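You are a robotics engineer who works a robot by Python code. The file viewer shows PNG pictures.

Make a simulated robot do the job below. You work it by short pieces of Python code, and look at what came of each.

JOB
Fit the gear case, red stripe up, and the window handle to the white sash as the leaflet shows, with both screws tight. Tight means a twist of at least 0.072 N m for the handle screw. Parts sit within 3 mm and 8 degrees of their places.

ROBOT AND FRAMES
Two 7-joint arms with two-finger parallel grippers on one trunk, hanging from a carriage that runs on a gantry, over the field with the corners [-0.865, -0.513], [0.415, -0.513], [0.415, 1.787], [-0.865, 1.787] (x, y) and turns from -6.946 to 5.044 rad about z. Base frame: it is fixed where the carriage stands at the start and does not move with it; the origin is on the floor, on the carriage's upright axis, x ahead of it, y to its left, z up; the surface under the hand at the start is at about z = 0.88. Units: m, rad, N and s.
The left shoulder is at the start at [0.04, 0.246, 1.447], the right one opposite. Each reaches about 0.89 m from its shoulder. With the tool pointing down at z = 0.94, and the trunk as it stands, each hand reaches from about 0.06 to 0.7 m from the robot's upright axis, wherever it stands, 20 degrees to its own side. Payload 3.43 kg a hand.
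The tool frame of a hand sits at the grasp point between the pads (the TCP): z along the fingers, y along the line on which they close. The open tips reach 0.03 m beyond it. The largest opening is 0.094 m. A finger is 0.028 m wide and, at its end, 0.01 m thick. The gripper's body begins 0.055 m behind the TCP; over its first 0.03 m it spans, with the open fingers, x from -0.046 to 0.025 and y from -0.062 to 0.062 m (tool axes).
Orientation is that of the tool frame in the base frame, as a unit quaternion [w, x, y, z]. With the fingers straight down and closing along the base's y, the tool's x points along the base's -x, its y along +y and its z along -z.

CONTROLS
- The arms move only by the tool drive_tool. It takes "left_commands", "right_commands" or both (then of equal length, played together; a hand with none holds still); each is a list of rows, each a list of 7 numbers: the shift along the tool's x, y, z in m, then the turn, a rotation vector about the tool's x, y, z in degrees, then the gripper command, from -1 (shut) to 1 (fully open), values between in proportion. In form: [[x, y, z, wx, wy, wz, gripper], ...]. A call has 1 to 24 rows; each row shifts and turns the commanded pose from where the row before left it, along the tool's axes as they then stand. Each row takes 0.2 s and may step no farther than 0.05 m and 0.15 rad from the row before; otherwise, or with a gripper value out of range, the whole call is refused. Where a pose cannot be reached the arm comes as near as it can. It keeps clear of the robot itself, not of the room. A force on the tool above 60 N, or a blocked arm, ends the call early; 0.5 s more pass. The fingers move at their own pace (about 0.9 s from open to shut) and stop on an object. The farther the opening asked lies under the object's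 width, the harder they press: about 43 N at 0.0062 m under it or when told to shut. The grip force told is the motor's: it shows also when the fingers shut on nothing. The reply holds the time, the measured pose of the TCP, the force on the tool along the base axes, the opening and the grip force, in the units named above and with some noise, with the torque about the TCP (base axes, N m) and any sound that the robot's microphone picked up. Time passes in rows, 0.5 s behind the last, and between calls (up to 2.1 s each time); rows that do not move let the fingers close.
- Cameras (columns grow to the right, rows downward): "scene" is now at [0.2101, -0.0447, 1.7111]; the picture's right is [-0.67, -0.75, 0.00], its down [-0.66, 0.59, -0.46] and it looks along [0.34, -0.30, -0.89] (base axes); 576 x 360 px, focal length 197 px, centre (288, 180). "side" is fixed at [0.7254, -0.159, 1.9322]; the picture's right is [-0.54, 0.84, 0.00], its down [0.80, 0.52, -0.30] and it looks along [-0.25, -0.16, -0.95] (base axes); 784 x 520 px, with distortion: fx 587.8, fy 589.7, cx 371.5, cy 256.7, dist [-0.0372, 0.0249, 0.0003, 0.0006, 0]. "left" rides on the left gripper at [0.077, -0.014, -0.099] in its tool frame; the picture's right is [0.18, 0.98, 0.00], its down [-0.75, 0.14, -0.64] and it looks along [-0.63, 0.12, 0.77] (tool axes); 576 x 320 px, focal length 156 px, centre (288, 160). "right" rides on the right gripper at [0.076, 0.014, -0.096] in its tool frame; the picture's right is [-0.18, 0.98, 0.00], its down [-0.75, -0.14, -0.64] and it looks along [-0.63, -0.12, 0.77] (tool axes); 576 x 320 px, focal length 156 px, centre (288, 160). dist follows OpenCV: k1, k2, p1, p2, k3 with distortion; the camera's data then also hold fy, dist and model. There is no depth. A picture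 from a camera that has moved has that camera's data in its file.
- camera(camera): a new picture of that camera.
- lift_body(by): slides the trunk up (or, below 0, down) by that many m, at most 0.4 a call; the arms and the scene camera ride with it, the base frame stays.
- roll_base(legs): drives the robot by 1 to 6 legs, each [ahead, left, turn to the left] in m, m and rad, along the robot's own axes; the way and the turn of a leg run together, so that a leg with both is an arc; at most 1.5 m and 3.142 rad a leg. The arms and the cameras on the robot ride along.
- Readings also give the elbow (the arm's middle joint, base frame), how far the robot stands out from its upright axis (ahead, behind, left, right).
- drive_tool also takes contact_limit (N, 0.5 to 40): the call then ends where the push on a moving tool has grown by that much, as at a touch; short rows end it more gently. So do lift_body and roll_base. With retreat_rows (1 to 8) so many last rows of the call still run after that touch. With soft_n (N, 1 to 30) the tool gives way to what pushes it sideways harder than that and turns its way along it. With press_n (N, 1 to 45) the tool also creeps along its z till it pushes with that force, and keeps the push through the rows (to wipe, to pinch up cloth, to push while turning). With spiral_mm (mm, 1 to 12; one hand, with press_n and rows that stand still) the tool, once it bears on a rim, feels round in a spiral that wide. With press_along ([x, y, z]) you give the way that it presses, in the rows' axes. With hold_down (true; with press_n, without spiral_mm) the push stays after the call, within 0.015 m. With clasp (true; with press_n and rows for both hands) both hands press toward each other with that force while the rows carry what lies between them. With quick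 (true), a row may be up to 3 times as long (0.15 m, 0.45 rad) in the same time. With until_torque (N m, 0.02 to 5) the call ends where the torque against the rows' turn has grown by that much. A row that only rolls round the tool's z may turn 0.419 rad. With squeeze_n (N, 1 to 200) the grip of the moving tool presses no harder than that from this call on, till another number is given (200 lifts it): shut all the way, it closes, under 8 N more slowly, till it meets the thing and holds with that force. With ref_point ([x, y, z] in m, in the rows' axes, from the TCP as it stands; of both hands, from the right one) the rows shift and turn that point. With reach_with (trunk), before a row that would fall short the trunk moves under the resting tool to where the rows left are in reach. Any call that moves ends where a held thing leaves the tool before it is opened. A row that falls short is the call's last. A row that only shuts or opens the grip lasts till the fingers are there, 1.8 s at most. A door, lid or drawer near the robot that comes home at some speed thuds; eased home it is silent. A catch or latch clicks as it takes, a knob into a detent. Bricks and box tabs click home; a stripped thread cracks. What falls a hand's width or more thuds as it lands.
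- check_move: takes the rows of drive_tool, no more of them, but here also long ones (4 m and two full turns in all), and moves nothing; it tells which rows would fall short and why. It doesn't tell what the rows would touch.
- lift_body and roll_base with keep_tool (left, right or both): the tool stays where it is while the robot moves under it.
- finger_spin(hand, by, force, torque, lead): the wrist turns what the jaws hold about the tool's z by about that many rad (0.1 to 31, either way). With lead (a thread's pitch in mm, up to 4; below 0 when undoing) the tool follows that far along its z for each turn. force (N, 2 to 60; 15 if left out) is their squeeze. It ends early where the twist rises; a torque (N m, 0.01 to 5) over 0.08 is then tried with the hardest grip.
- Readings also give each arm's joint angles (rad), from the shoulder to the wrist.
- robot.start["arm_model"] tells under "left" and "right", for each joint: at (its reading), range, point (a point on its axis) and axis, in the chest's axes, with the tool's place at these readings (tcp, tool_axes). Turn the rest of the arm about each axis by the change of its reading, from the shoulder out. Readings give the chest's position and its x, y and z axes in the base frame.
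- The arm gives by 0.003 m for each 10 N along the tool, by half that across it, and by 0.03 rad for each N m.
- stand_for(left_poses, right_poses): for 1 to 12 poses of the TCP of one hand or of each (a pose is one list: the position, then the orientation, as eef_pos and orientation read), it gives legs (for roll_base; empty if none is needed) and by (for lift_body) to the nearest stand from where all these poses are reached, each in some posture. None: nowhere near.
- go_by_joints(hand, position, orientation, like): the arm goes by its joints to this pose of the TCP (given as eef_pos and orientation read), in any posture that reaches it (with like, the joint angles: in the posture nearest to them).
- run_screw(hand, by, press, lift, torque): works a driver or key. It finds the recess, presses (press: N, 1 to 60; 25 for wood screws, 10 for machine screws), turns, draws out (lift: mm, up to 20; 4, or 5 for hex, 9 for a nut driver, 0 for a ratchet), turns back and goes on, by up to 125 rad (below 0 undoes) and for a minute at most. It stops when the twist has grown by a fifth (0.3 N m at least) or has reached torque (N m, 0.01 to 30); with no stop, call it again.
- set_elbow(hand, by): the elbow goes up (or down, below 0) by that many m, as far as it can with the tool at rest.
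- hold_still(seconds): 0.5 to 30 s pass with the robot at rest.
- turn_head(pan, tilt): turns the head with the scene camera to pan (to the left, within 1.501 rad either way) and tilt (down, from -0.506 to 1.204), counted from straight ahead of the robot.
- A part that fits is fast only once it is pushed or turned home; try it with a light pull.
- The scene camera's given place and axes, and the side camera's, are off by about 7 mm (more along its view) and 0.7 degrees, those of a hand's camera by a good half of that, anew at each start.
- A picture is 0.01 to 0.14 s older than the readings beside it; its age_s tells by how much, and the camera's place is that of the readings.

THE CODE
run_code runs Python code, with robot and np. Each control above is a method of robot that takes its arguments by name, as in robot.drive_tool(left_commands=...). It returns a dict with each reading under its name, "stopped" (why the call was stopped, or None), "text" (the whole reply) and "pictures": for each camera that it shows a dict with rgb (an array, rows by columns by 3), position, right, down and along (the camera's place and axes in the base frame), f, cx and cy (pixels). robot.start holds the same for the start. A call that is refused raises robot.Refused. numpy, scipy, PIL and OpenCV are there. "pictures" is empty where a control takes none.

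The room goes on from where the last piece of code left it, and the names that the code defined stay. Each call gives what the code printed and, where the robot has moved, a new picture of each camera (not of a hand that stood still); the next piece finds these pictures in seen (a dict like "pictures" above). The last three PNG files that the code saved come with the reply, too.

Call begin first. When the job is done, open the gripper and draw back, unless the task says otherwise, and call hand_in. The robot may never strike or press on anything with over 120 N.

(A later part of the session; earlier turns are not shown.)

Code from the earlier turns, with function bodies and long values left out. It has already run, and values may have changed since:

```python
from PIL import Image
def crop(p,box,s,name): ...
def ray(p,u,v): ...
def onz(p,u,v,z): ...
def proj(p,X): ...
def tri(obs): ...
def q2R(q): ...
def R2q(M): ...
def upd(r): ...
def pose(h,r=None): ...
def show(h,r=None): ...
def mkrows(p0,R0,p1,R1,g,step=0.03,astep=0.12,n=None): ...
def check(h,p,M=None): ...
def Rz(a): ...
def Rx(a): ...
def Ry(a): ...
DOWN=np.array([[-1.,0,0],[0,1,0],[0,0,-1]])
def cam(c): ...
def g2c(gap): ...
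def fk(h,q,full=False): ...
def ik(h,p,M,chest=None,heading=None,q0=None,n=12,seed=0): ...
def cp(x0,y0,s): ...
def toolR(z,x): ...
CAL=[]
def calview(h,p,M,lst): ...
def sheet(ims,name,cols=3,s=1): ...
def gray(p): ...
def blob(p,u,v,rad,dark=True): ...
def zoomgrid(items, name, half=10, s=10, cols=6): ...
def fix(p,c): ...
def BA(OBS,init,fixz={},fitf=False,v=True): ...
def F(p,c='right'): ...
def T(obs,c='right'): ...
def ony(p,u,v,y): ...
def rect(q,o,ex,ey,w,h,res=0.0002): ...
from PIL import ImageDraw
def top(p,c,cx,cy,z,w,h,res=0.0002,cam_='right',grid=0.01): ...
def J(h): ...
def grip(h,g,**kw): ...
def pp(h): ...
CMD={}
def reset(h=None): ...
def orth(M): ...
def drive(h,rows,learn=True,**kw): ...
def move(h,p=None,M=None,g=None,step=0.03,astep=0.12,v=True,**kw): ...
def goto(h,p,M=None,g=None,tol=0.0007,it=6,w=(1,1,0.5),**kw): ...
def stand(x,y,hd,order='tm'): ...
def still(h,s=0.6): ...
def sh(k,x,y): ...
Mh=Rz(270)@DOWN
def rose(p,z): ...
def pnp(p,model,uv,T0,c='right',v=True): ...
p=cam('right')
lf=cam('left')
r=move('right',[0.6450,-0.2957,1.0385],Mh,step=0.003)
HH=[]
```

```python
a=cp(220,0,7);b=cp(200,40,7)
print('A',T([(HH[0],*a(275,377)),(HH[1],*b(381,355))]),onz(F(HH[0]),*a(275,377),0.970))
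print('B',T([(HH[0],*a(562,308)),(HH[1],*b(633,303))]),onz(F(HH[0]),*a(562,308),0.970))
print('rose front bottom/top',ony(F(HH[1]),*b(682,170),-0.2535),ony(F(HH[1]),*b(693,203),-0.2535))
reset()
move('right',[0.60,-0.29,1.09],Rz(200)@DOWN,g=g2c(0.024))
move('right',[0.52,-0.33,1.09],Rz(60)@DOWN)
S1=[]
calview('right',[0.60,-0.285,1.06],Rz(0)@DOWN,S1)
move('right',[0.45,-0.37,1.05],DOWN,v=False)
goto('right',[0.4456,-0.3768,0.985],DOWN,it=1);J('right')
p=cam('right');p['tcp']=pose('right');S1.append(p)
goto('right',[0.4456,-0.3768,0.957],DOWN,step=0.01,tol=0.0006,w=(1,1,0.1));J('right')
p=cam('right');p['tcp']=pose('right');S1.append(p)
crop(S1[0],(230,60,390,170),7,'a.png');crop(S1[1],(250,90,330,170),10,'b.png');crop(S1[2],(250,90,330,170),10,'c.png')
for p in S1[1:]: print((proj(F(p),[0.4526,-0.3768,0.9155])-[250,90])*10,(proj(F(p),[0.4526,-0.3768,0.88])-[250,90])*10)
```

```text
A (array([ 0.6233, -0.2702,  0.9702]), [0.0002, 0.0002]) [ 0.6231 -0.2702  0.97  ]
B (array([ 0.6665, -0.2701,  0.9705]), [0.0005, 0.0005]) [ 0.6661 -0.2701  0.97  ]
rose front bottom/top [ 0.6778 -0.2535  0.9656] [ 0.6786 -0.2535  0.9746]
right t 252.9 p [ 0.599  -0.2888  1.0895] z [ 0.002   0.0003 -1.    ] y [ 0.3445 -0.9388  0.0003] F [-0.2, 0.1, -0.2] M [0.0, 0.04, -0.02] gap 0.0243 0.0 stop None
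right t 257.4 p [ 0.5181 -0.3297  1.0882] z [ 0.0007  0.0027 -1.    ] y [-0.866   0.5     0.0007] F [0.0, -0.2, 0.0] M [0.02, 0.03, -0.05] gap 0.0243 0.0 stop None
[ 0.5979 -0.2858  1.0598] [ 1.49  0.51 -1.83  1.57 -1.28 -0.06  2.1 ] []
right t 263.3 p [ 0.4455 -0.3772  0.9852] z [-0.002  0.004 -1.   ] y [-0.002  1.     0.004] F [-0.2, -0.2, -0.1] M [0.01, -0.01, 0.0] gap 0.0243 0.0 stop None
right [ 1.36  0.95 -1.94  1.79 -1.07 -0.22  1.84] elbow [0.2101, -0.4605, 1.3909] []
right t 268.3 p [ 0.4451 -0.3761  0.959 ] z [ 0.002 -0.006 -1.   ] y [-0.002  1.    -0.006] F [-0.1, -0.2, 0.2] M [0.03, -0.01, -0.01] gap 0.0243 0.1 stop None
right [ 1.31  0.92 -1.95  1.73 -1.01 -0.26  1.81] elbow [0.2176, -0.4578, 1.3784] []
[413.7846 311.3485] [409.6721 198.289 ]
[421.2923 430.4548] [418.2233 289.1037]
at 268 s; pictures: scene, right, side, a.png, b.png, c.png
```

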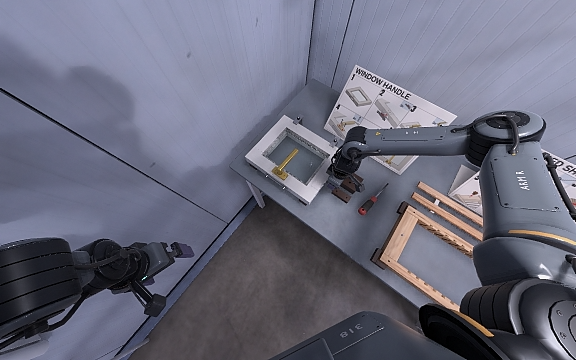

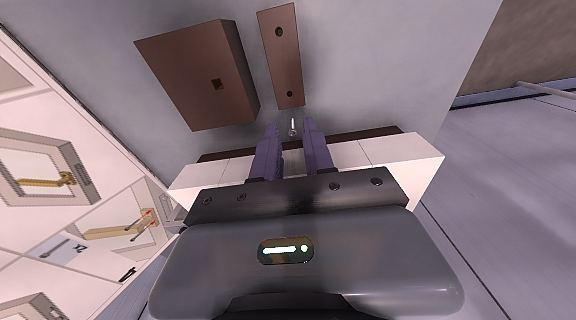

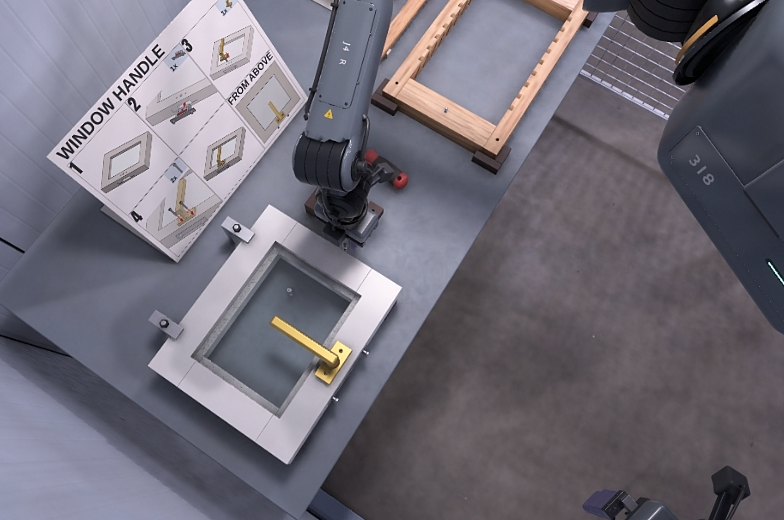

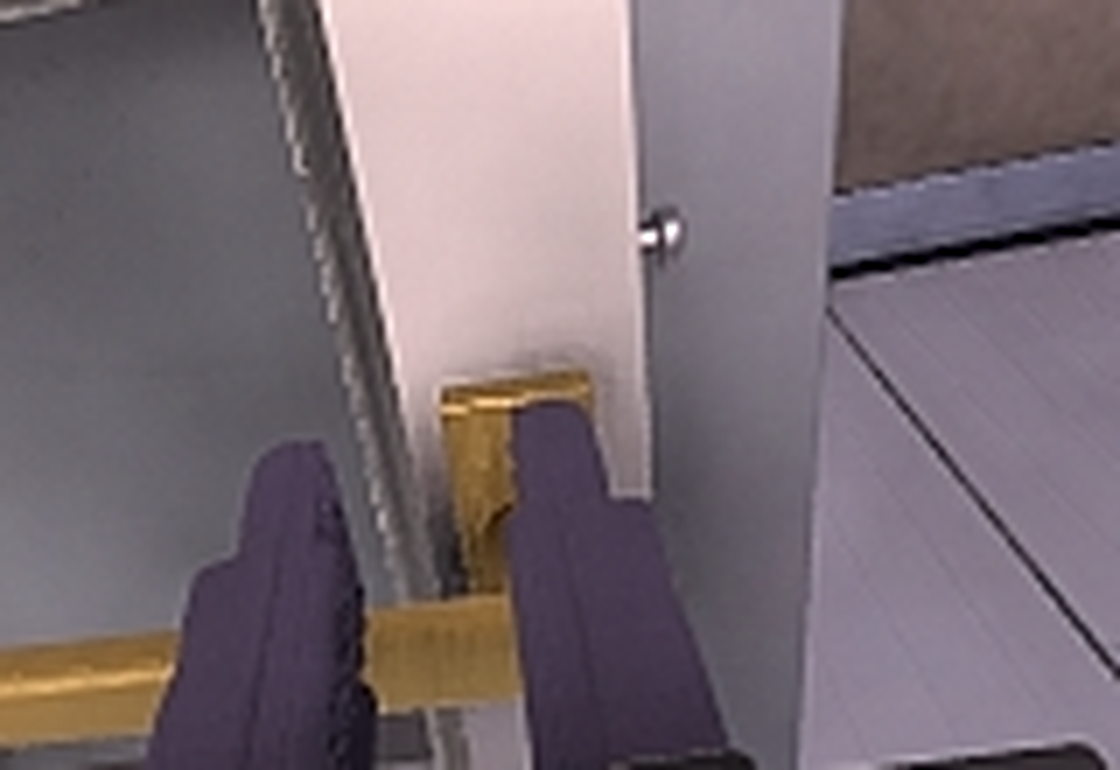

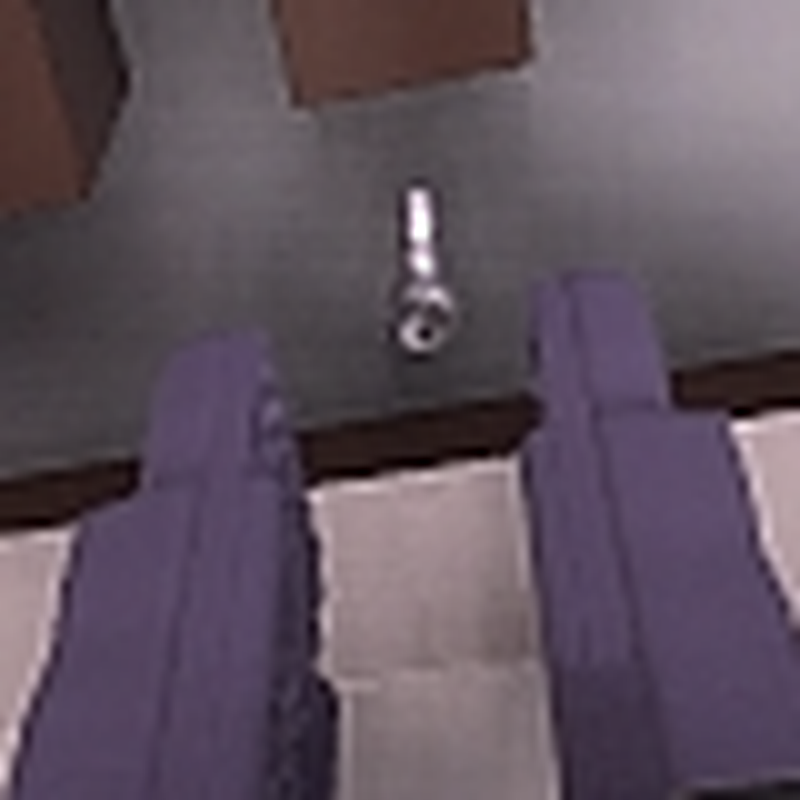

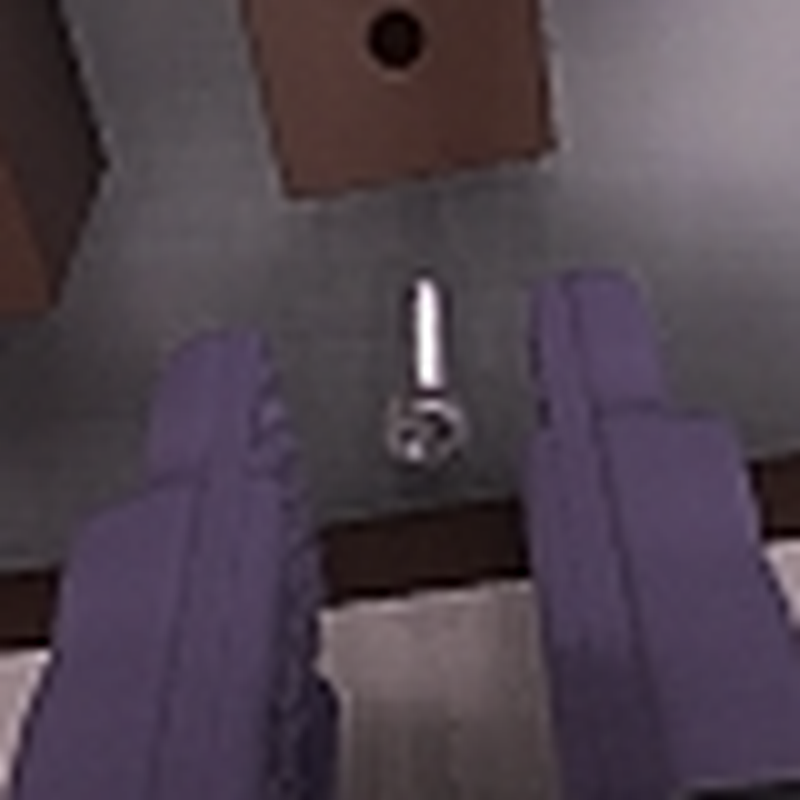

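```python
def overlay(p,box,s,pts,name,c='right',lines=[]):
    q=F(p,c)
    im=Image.fromarray(np.asarray(p['rgb']).astype(np.uint8)).crop(box);im=im.resize((im.width*s,im.height*s),Image.BICUBIC)
    d=ImageDraw.Draw(im)
    for X in pts:
        u,v=(proj(q,X)-box[:2])*s;d.line([u-4,v,u+4,v],fill=(0,255,0));d.line([u,v-4,u,v+4],fill=(0,255,0))
    for L_ in lines:
        d.line([tuple((proj(q,X)-box[:2])*s) for X in L_],fill=(0,255,0))
    if name: im.save(name)
    return np.array(im)
p=CAL[1];t,M=p['tcp']
i1=overlay(p,(260,105,320,185),12,[t+M@[0.014,y,z] for y in [-0.01,0,0.01] for z in [0.03,0.02,0.01,0,-0.02]],None)
p=S1[2];t,M=p['tcp']
i2=overlay(p,(260,105,320,185),12,[t+M@[x,y,z] for x in [0.014,-0.014] for y in [-0.01215,0.01215] for z in [0.03,0.02,0.01,0,-0.02]],None)
sheet([i1,i2],'a.png',cols=2)
a=cp(250,90,10)
for p,h_,f_ in [(S1[1],(425,322),(420,190)),(S1[2],(427,428),(427,282))]: print(onz(F(p),*a(*h_),0.9155),onz(F(p),*a(*f_),0.88))
```

```text
[ 0.4543 -0.3757  0.9155] [ 0.4517 -0.3752  0.88  ]
[ 0.4524 -0.3761  0.9155] [ 0.4518 -0.3755  0.88  ]
at 268 s; pictures: a.png
```

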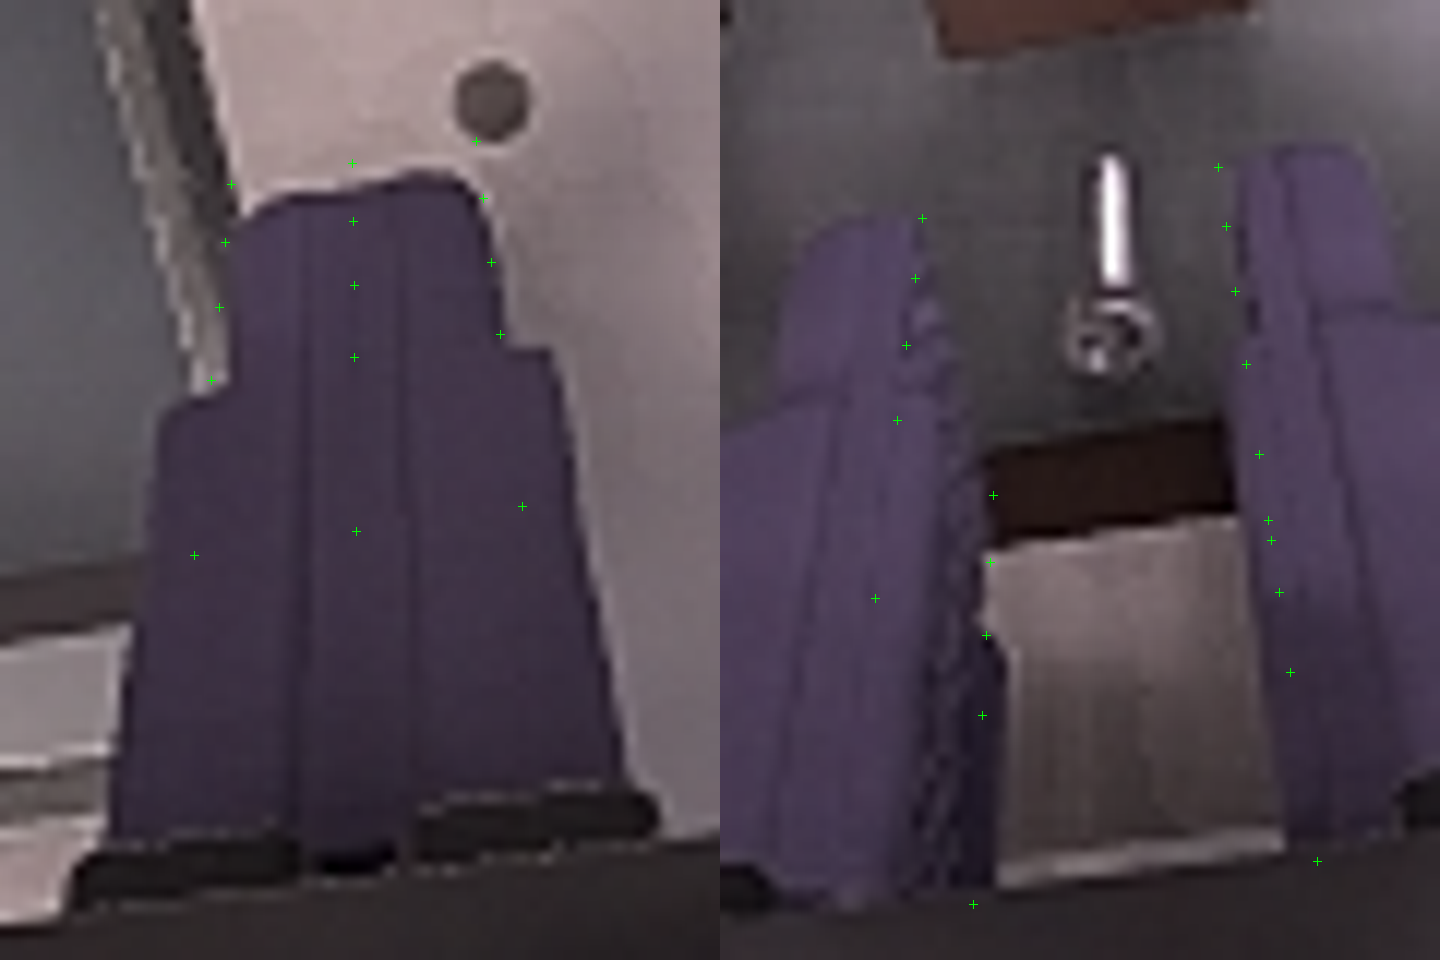

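```python
goto('right',[0.4468,-0.3762,0.9365],DOWN,step=0.006,tol=0.0006,w=(0.5,1,0.3),it=8)
grip('right',g2c(0.014))
p=cam('right');crop(p,(250,100,330,180),10,'a.png')
grip('right',-1,squeeze_n=30)
p=cam('right');p['tcp']=pose('right');crop(p,(250,100,330,180),10,'b.png');S1.append(p)
```

```text
right t 269.5 p [ 0.4463 -0.3766  0.9373] z [ 0.002 -0.006 -1.   ] y [ 0.     1.    -0.006] F [1.2, -1.1, 0.8] M [0.0, -0.02, 0.01] gap 0.0243 0.1 stop None
right t 270.3 p [ 0.4463 -0.3766  0.9373] z [ 0.002 -0.006 -1.   ] y [ 0.     1.    -0.006] F [-0.3, 0.3, 0.2] M [-0.01, 0.01, 0.05] gap 0.0141 0.0 stop None
right t 271.1 p [ 0.4463 -0.3765  0.9373] z [ 0.002 -0.006 -1.   ] y [ 0.     1.    -0.006] F [0.3, -0.1, 0.2] M [0.0, 0.01, -0.03] gap 0.0082 27.8 stop None
at 271 s; pictures: scene, right, side, a.png, b.png
```

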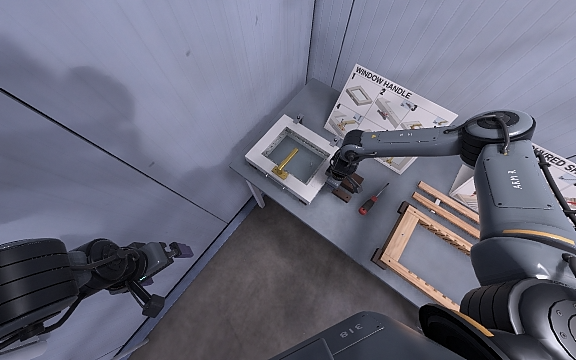

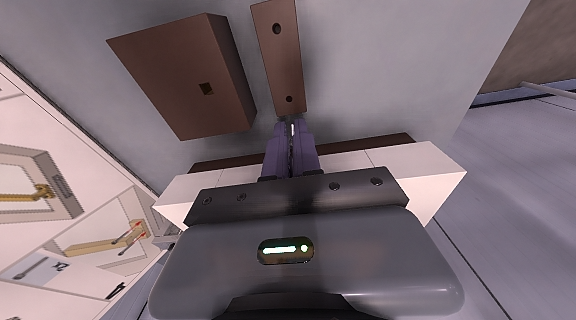

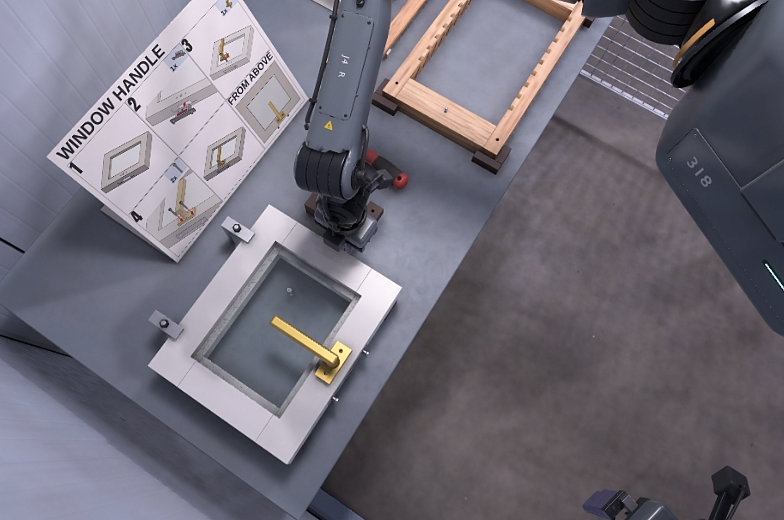

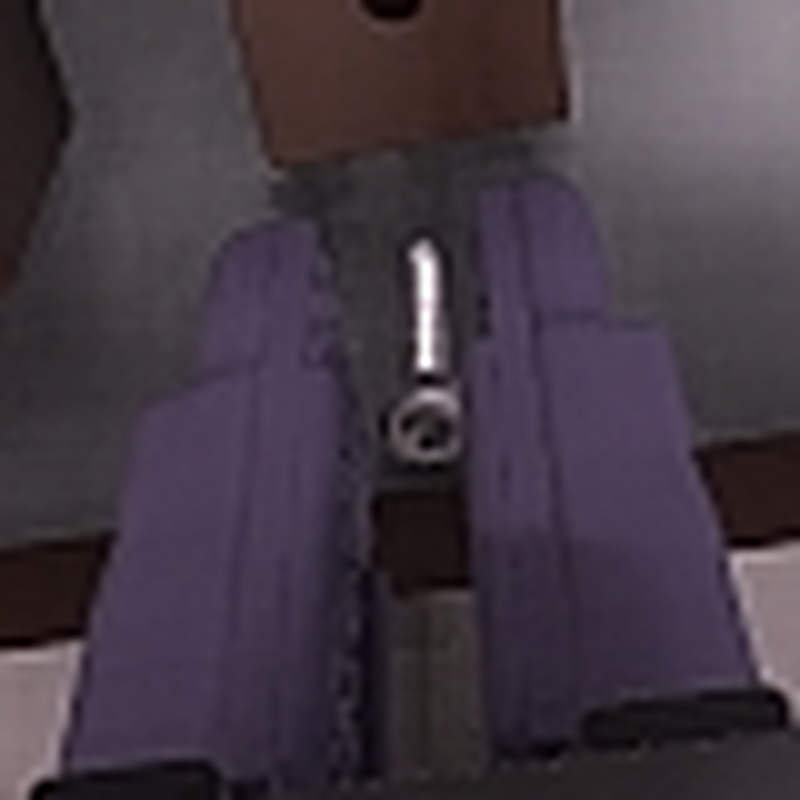

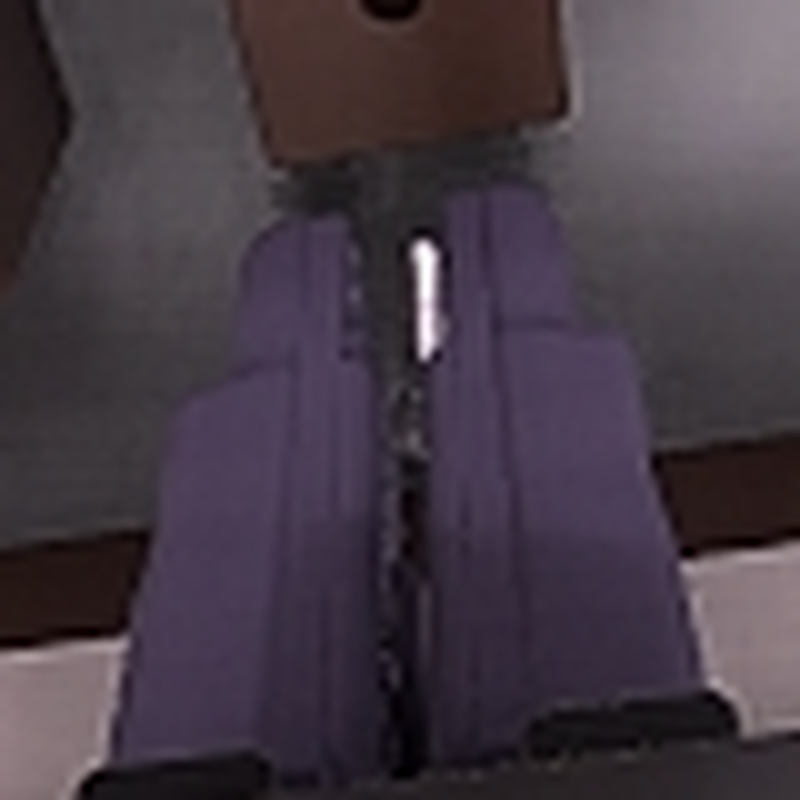

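```python
t1,M1=pose('right');loc1=M1.T@(np.array([0.4523,-0.3762,0.88])-t1);print(loc1)
move('right',[0.4468,-0.3762,1.06],DOWN,step=0.01)
p=cam('right');crop(p,(250,100,330,180),10,'a.png')
calview('right',[0.57,-0.32,1.05],DOWN,S1)
calview('right',[0.57,-0.245,1.05],DOWN,S1)
def sidex(p,x,y0,y1,z0,z1,res=0.0002,c='right'):
    im=rect(F(p,c),[x,y0,z1],[0,1,0],[0,0,-1],y1-y0-1e-9,z1-z0-1e-9,res)
    I=Image.fromarray(im);d=ImageDraw.Draw(I)
    for z in np.arange(z0,z1,0.01):
        v=(z1-z)/res;d.text((2,v-10),'%.3f'%z,fill=(0,255,0))
        for y in np.arange(y0,y1,0.005): d.point([(y-y0)/res,v],fill=(0,255,0))
    for y in np.arange(y0,y1,0.02): d.text(((y-y0)/res,0),'|%.3f'%y,fill=(0,255,0))
    return np.array(I)
sheet([sidex(S1[-2],0.636,-0.40,-0.24,0.95,1.03),sidex(S1[-1],0.636,-0.40,-0.24,0.95,1.03),sidex(S1[-2],0.612,-0.40,-0.24,0.95,1.03),sidex(S1[-1],0.612,-0.40,-0.24,0.95,1.03)],'b.png',cols=2)
```

```text
[-0.0059  0.0006  0.0573]
right t 274.1 p [ 0.4475 -0.3755  1.0601] z [ 0.002 -0.006 -1.   ] y [-0.002  1.    -0.006] F [0.4, -1.1, -0.2] M [-0.01, 0.04, 0.02] gap 0.0082 27.0 stop None
[ 0.5699 -0.3212  1.0509] [ 1.48  0.62 -1.84  1.62 -1.25 -0.1   2.04] []
[ 0.5708 -0.246   1.049 ] [ 1.45  0.51 -1.82  1.7  -1.28 -0.15  2.22] []
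at 278 s; pictures: scene, right, side, a.png, b.png
```

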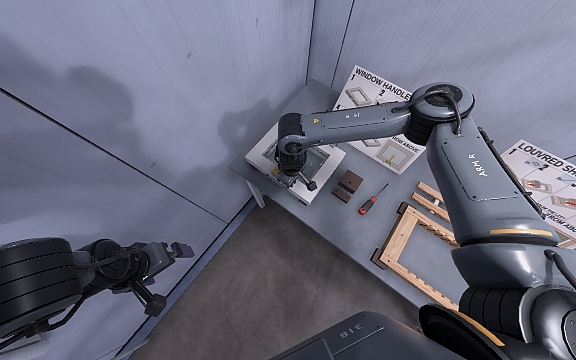

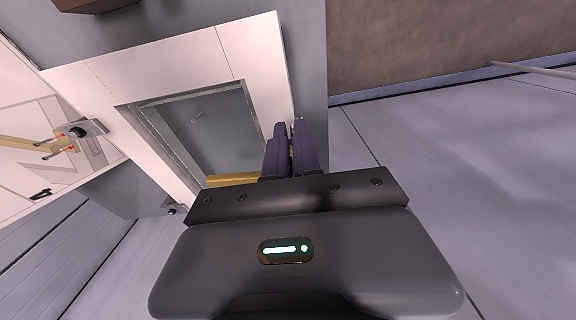

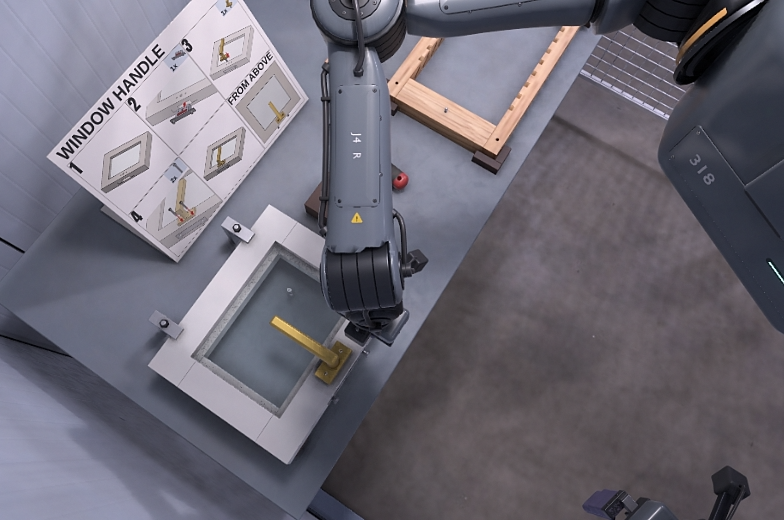

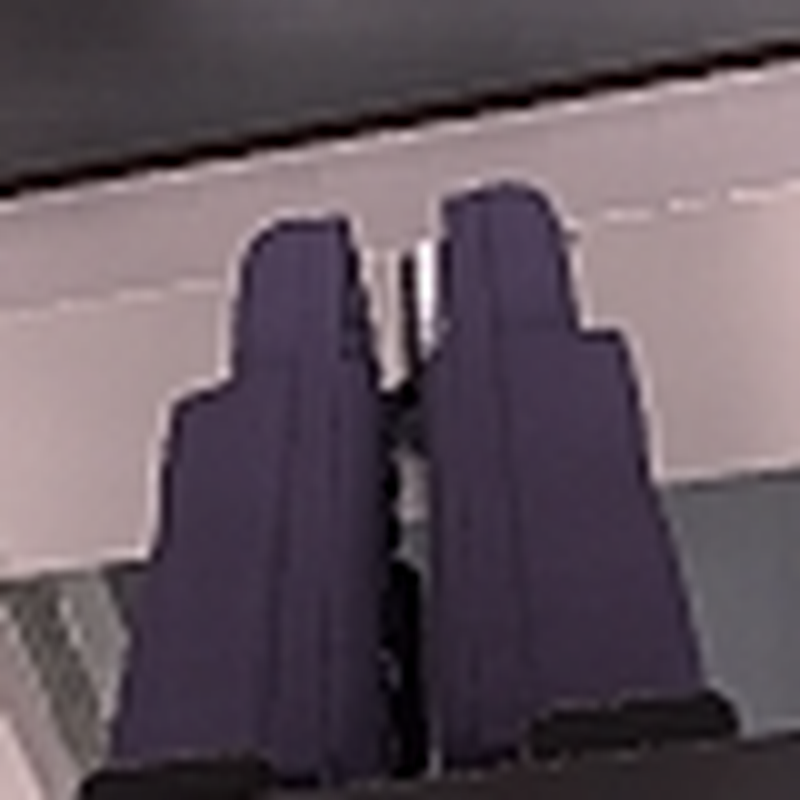

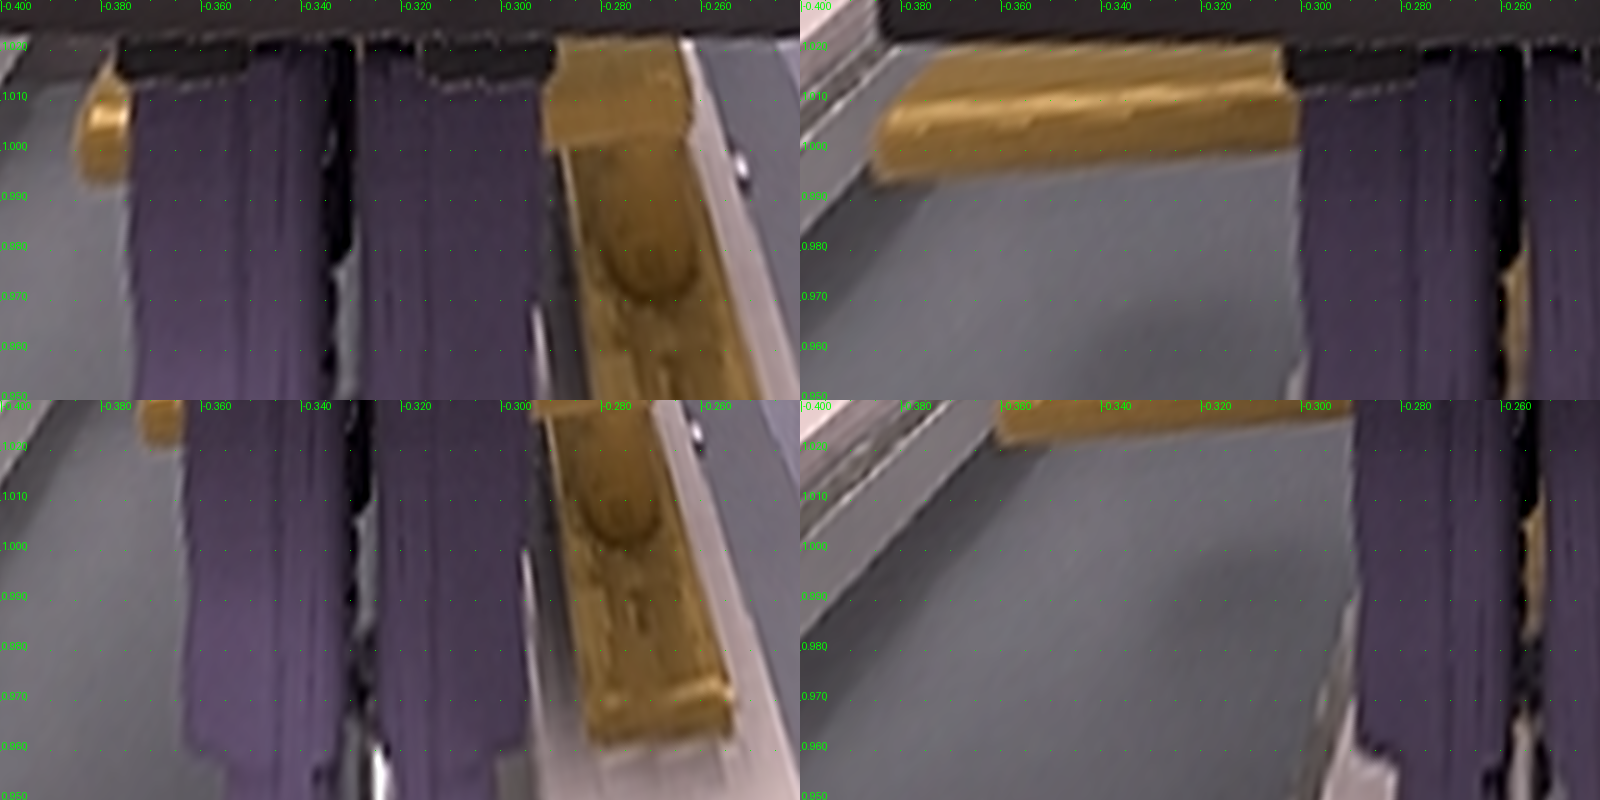

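```python
Ms=Rx(3.5)@DOWN
def tip2tcp(tip,M,loc): return np.array(tip)-M@loc
SA=[]
for yy in [-0.243,-0.295]:
    goto('right',tip2tcp([0.6215,yy,0.985],Ms,loc1),Ms,step=0.015,it=0);upd(robot.hold_still(seconds=0.5))
    p=cam('right');p['tcp']=pose('right');SA.append(p)
ims=[top(p,'right',0.625,-0.269,0.9703,0.04,0.04,res=0.00007,grid=0.002) for p in SA]
sheet(ims,'a.png',cols=2)
sheet([overlay(p,(240,95,340,165),8,[[0.6233,-0.2697,0.9703],p['tcp'][0]+p['tcp'][1]@loc1],None) for p in SA],'b.png',cols=2)
```

```text
right t 278.8 p [ 0.6149 -0.2468  1.0419] z [ 0.      0.058  -0.9983] y [0.     0.9983 0.058 ] F [-0.1, -0.6, -0.6] M [-0.02, 0.01, -0.02] gap 0.0082 27.3 stop None
right t 280.4 p [ 0.6138 -0.2978  1.0417] z [ 0.      0.058  -0.9983] y [0.     0.9983 0.058 ] F [-0.1, -0.3, 0.5] M [0.03, -0.03, 0.01] gap 0.0082 27.4 stop None
at 281 s; pictures: scene, right, side, a.png, b.png
```

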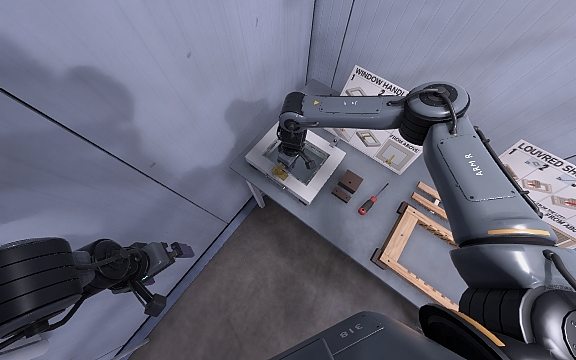

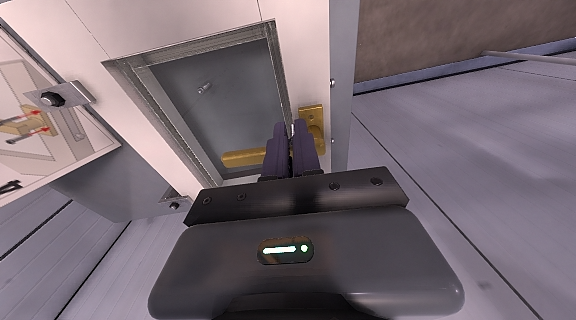

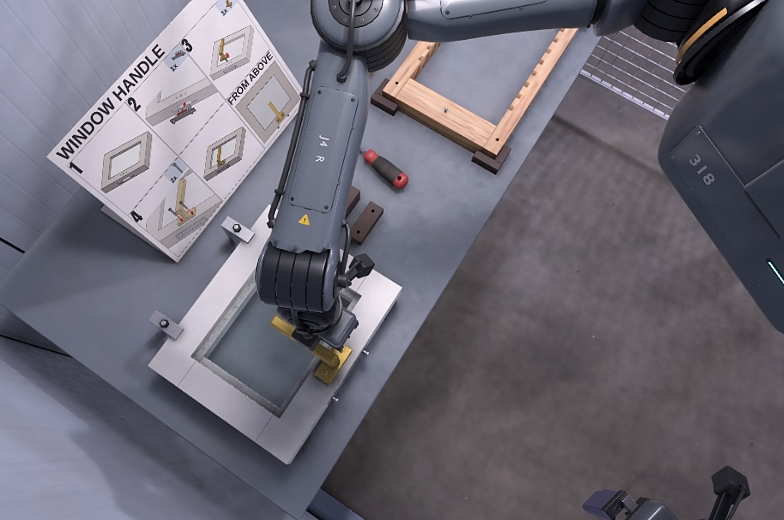

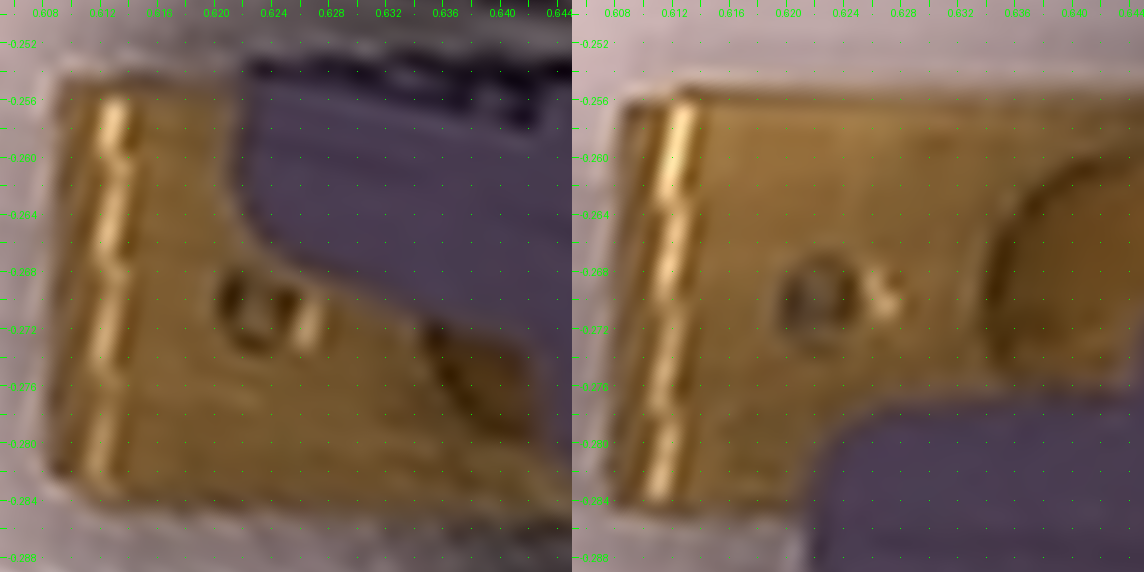

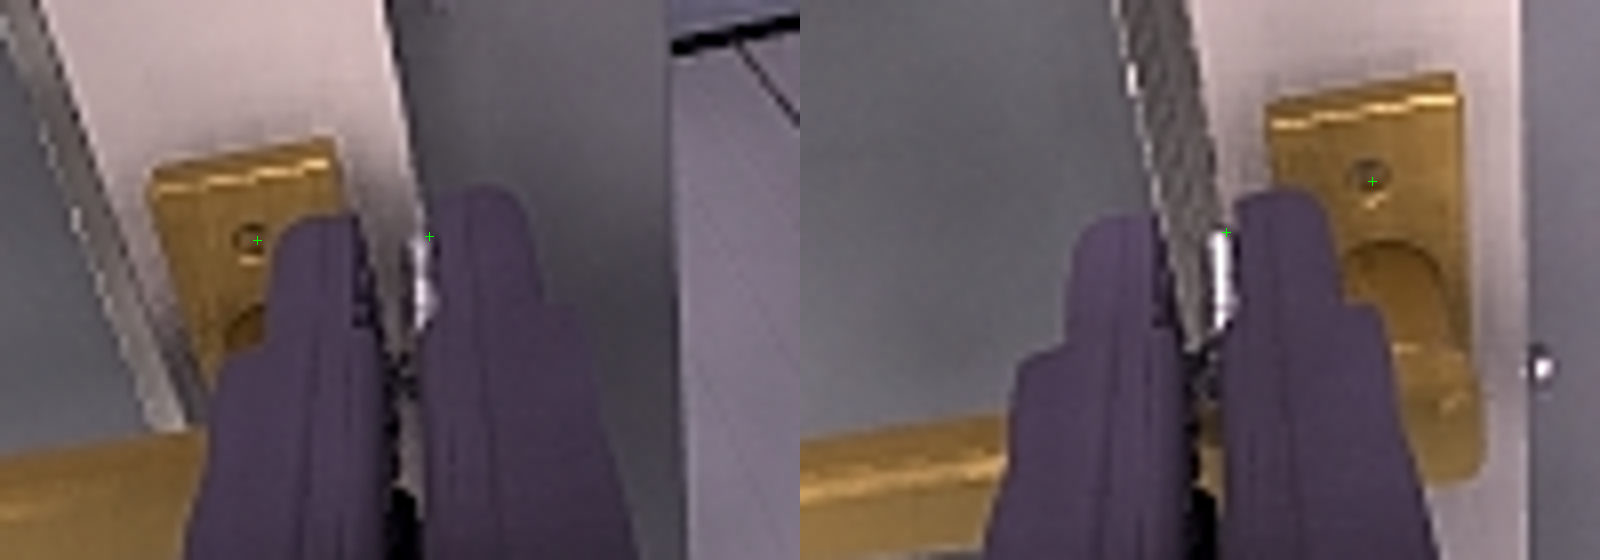

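```python
loc1=np.array([-0.0059,0.0,0.0573])
hA=np.array([0.6233,-0.2702,0.9703]);ax=Ms[:,2]
def tipnow(h,loc): t,M=pose(h);return t+M@loc
goto('right',tip2tcp(hA-ax*0.012,Ms,loc1),Ms,step=0.01,it=2)
goto('right',tip2tcp(hA-ax*0.003,Ms,loc1),Ms,step=0.004,tol=0.0005,w=(1,1,0.1));print(tipnow('right',loc1))
r=move('right',tip2tcp(hA+ax*0.012,Ms,loc1),Ms,step=0.002,contact_limit=2.5);print(tipnow('right',loc1));still('right')
p=cam('right');crop(p,(240,95,340,165),10,'a.png')
lf=cam('left');crop(lf,(40,60,140,160),10,'b.png')
```

```text
right t 283.5 p [ 0.6164 -0.2745  1.0388] z [ 0.      0.058  -0.9983] y [0.     0.9983 0.058 ] F [0.2, 0.0, -0.1] M [-0.01, 0.0, -0.01] gap 0.0082 28.2 stop None
right t 284.3 p [ 0.6173 -0.2736  1.0304] z [ 0.      0.058  -0.9983] y [0.     0.9983 0.058 ] F [0.8, 0.3, 0.4] M [-0.02, -0.04, -0.02] gap 0.0082 27.4 stop None
[ 0.6232 -0.2703  0.9732]
STOPPED stopped in row 4 (right hand): the force on the tool changed by as much as was asked; the commanded pose now l
right t 285.6 p [ 0.6169 -0.275   1.0257] z [ 0.      0.058  -0.9983] y [0.     0.9983 0.058 ] F [-1.4, -0.9, 0.4] M [-0.04, 0.03, 0.03] gap 0.0082 27.8 stop stopped in row 4 (right hand): the force on the tool changed by as much as was asked; the commanded pose now lies on the row's line, as far along as the tool got
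[ 0.6228 -0.2717  0.9685]
right t 286.2 p [ 0.6169 -0.275   1.0257] z [ 0.      0.058  -0.9983] y [0.     0.9983 0.058 ] F [-0.4, 0.4, -0.2] M [-0.01, -0.01, 0.02] gap 0.0082 27.1 stop None
at 286 s; pictures: scene, right, side, a.png, b.png
```

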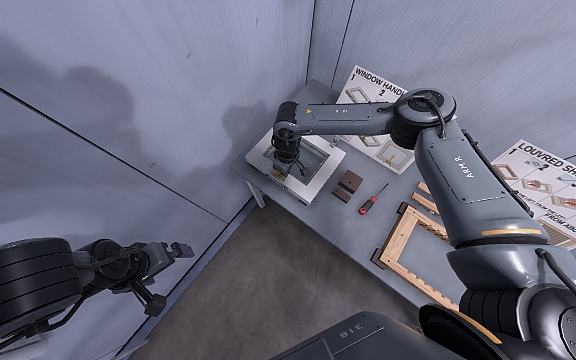

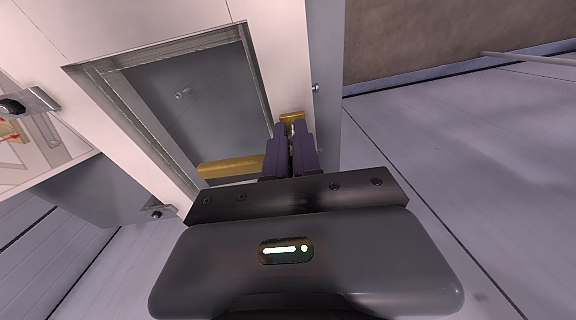

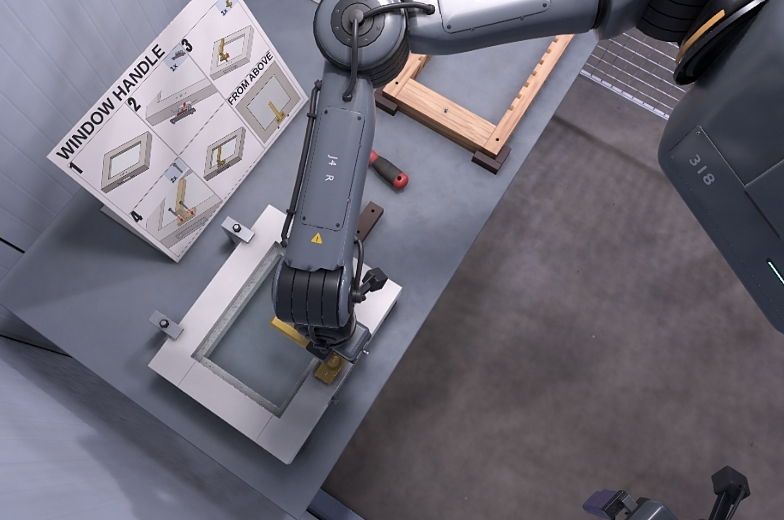

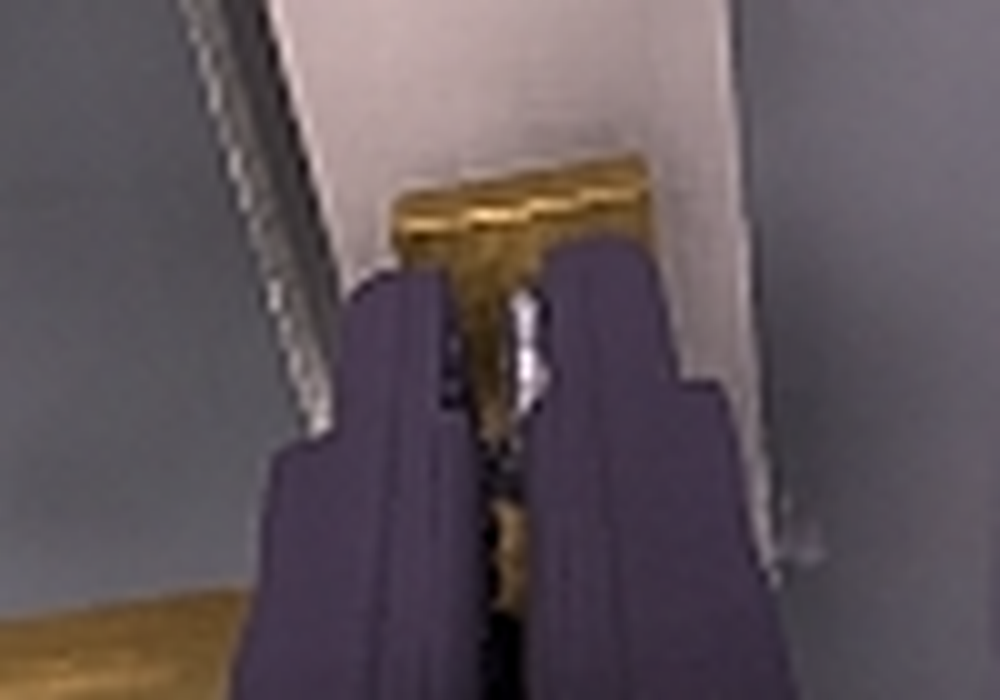

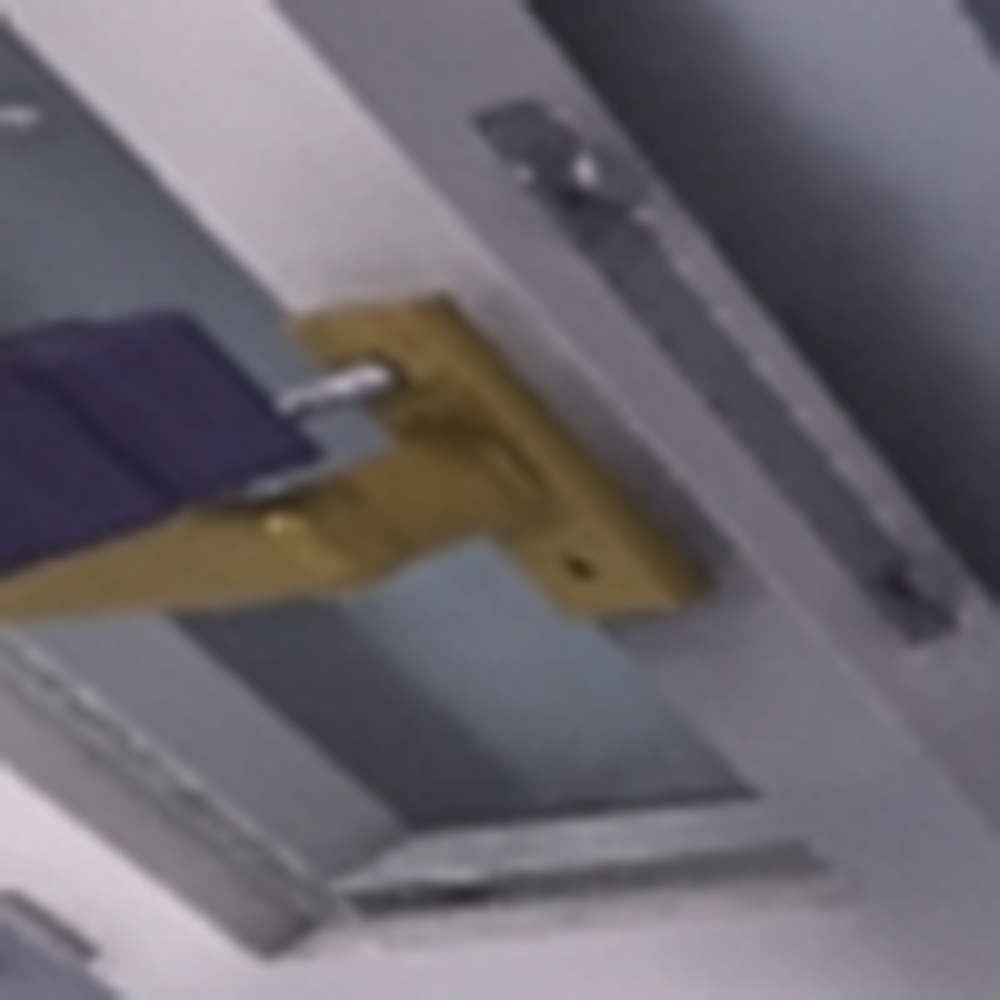

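```python
def peck(h,hole,M,loc,depth,up=0.0005,lim=2.5):
    ax=M[:,2]
    move(h,CMD[h][0]-ax*0.002,M,v=False)
    goto(h,tip2tcp(hole-ax*up,M,loc),M,step=0.004,tol=0.0005,w=(1,1,0.1));print(' start',tipnow(h,loc))
    r=move(h,tip2tcp(hole+ax*depth,M,loc),M,step=0.002,contact_limit=lim);print(' end',tipnow(h,loc));return r
r=peck('right',np.array([0.6233,-0.2698,0.9703]),Ms,loc1,0.012,up=0.001);still('right')
p=cam('right');crop(p,(240,95,340,165),10,'a.png')
lf=cam('left');crop(lf,(40,60,140,160),10,'b.png')
```

```text
right t 291.4 p [ 0.6168 -0.2745  1.0288] z [ 0.      0.0599 -0.9982] y [0.     0.9982 0.0599] F [-0.1, -0.3, -0.3] M [0.02, 0.03, -0.03] gap 0.0082 27.6 stop None
 start [ 0.6227 -0.2711  0.9716]
right t 293.1 p [ 0.6169 -0.2717  1.0161] z [ 0.      0.0599 -0.9982] y [0.     0.9982 0.0599] F [-0.2, 0.0, 0.5] M [0.0, -0.01, 0.0] gap 0.0082 27.5 stop None
 end [ 0.6228 -0.2683  0.9589]
right t 293.7 p [ 0.617  -0.2717  1.0162] z [ 0.      0.0599 -0.9982] y [0.     0.9982 0.0599] F [0.4, 0.4, 0.4] M [0.0, 0.01, 0.02] gap 0.0082 27.9 stop None
at 294 s; pictures: scene, right, side, a.png, b.png
```

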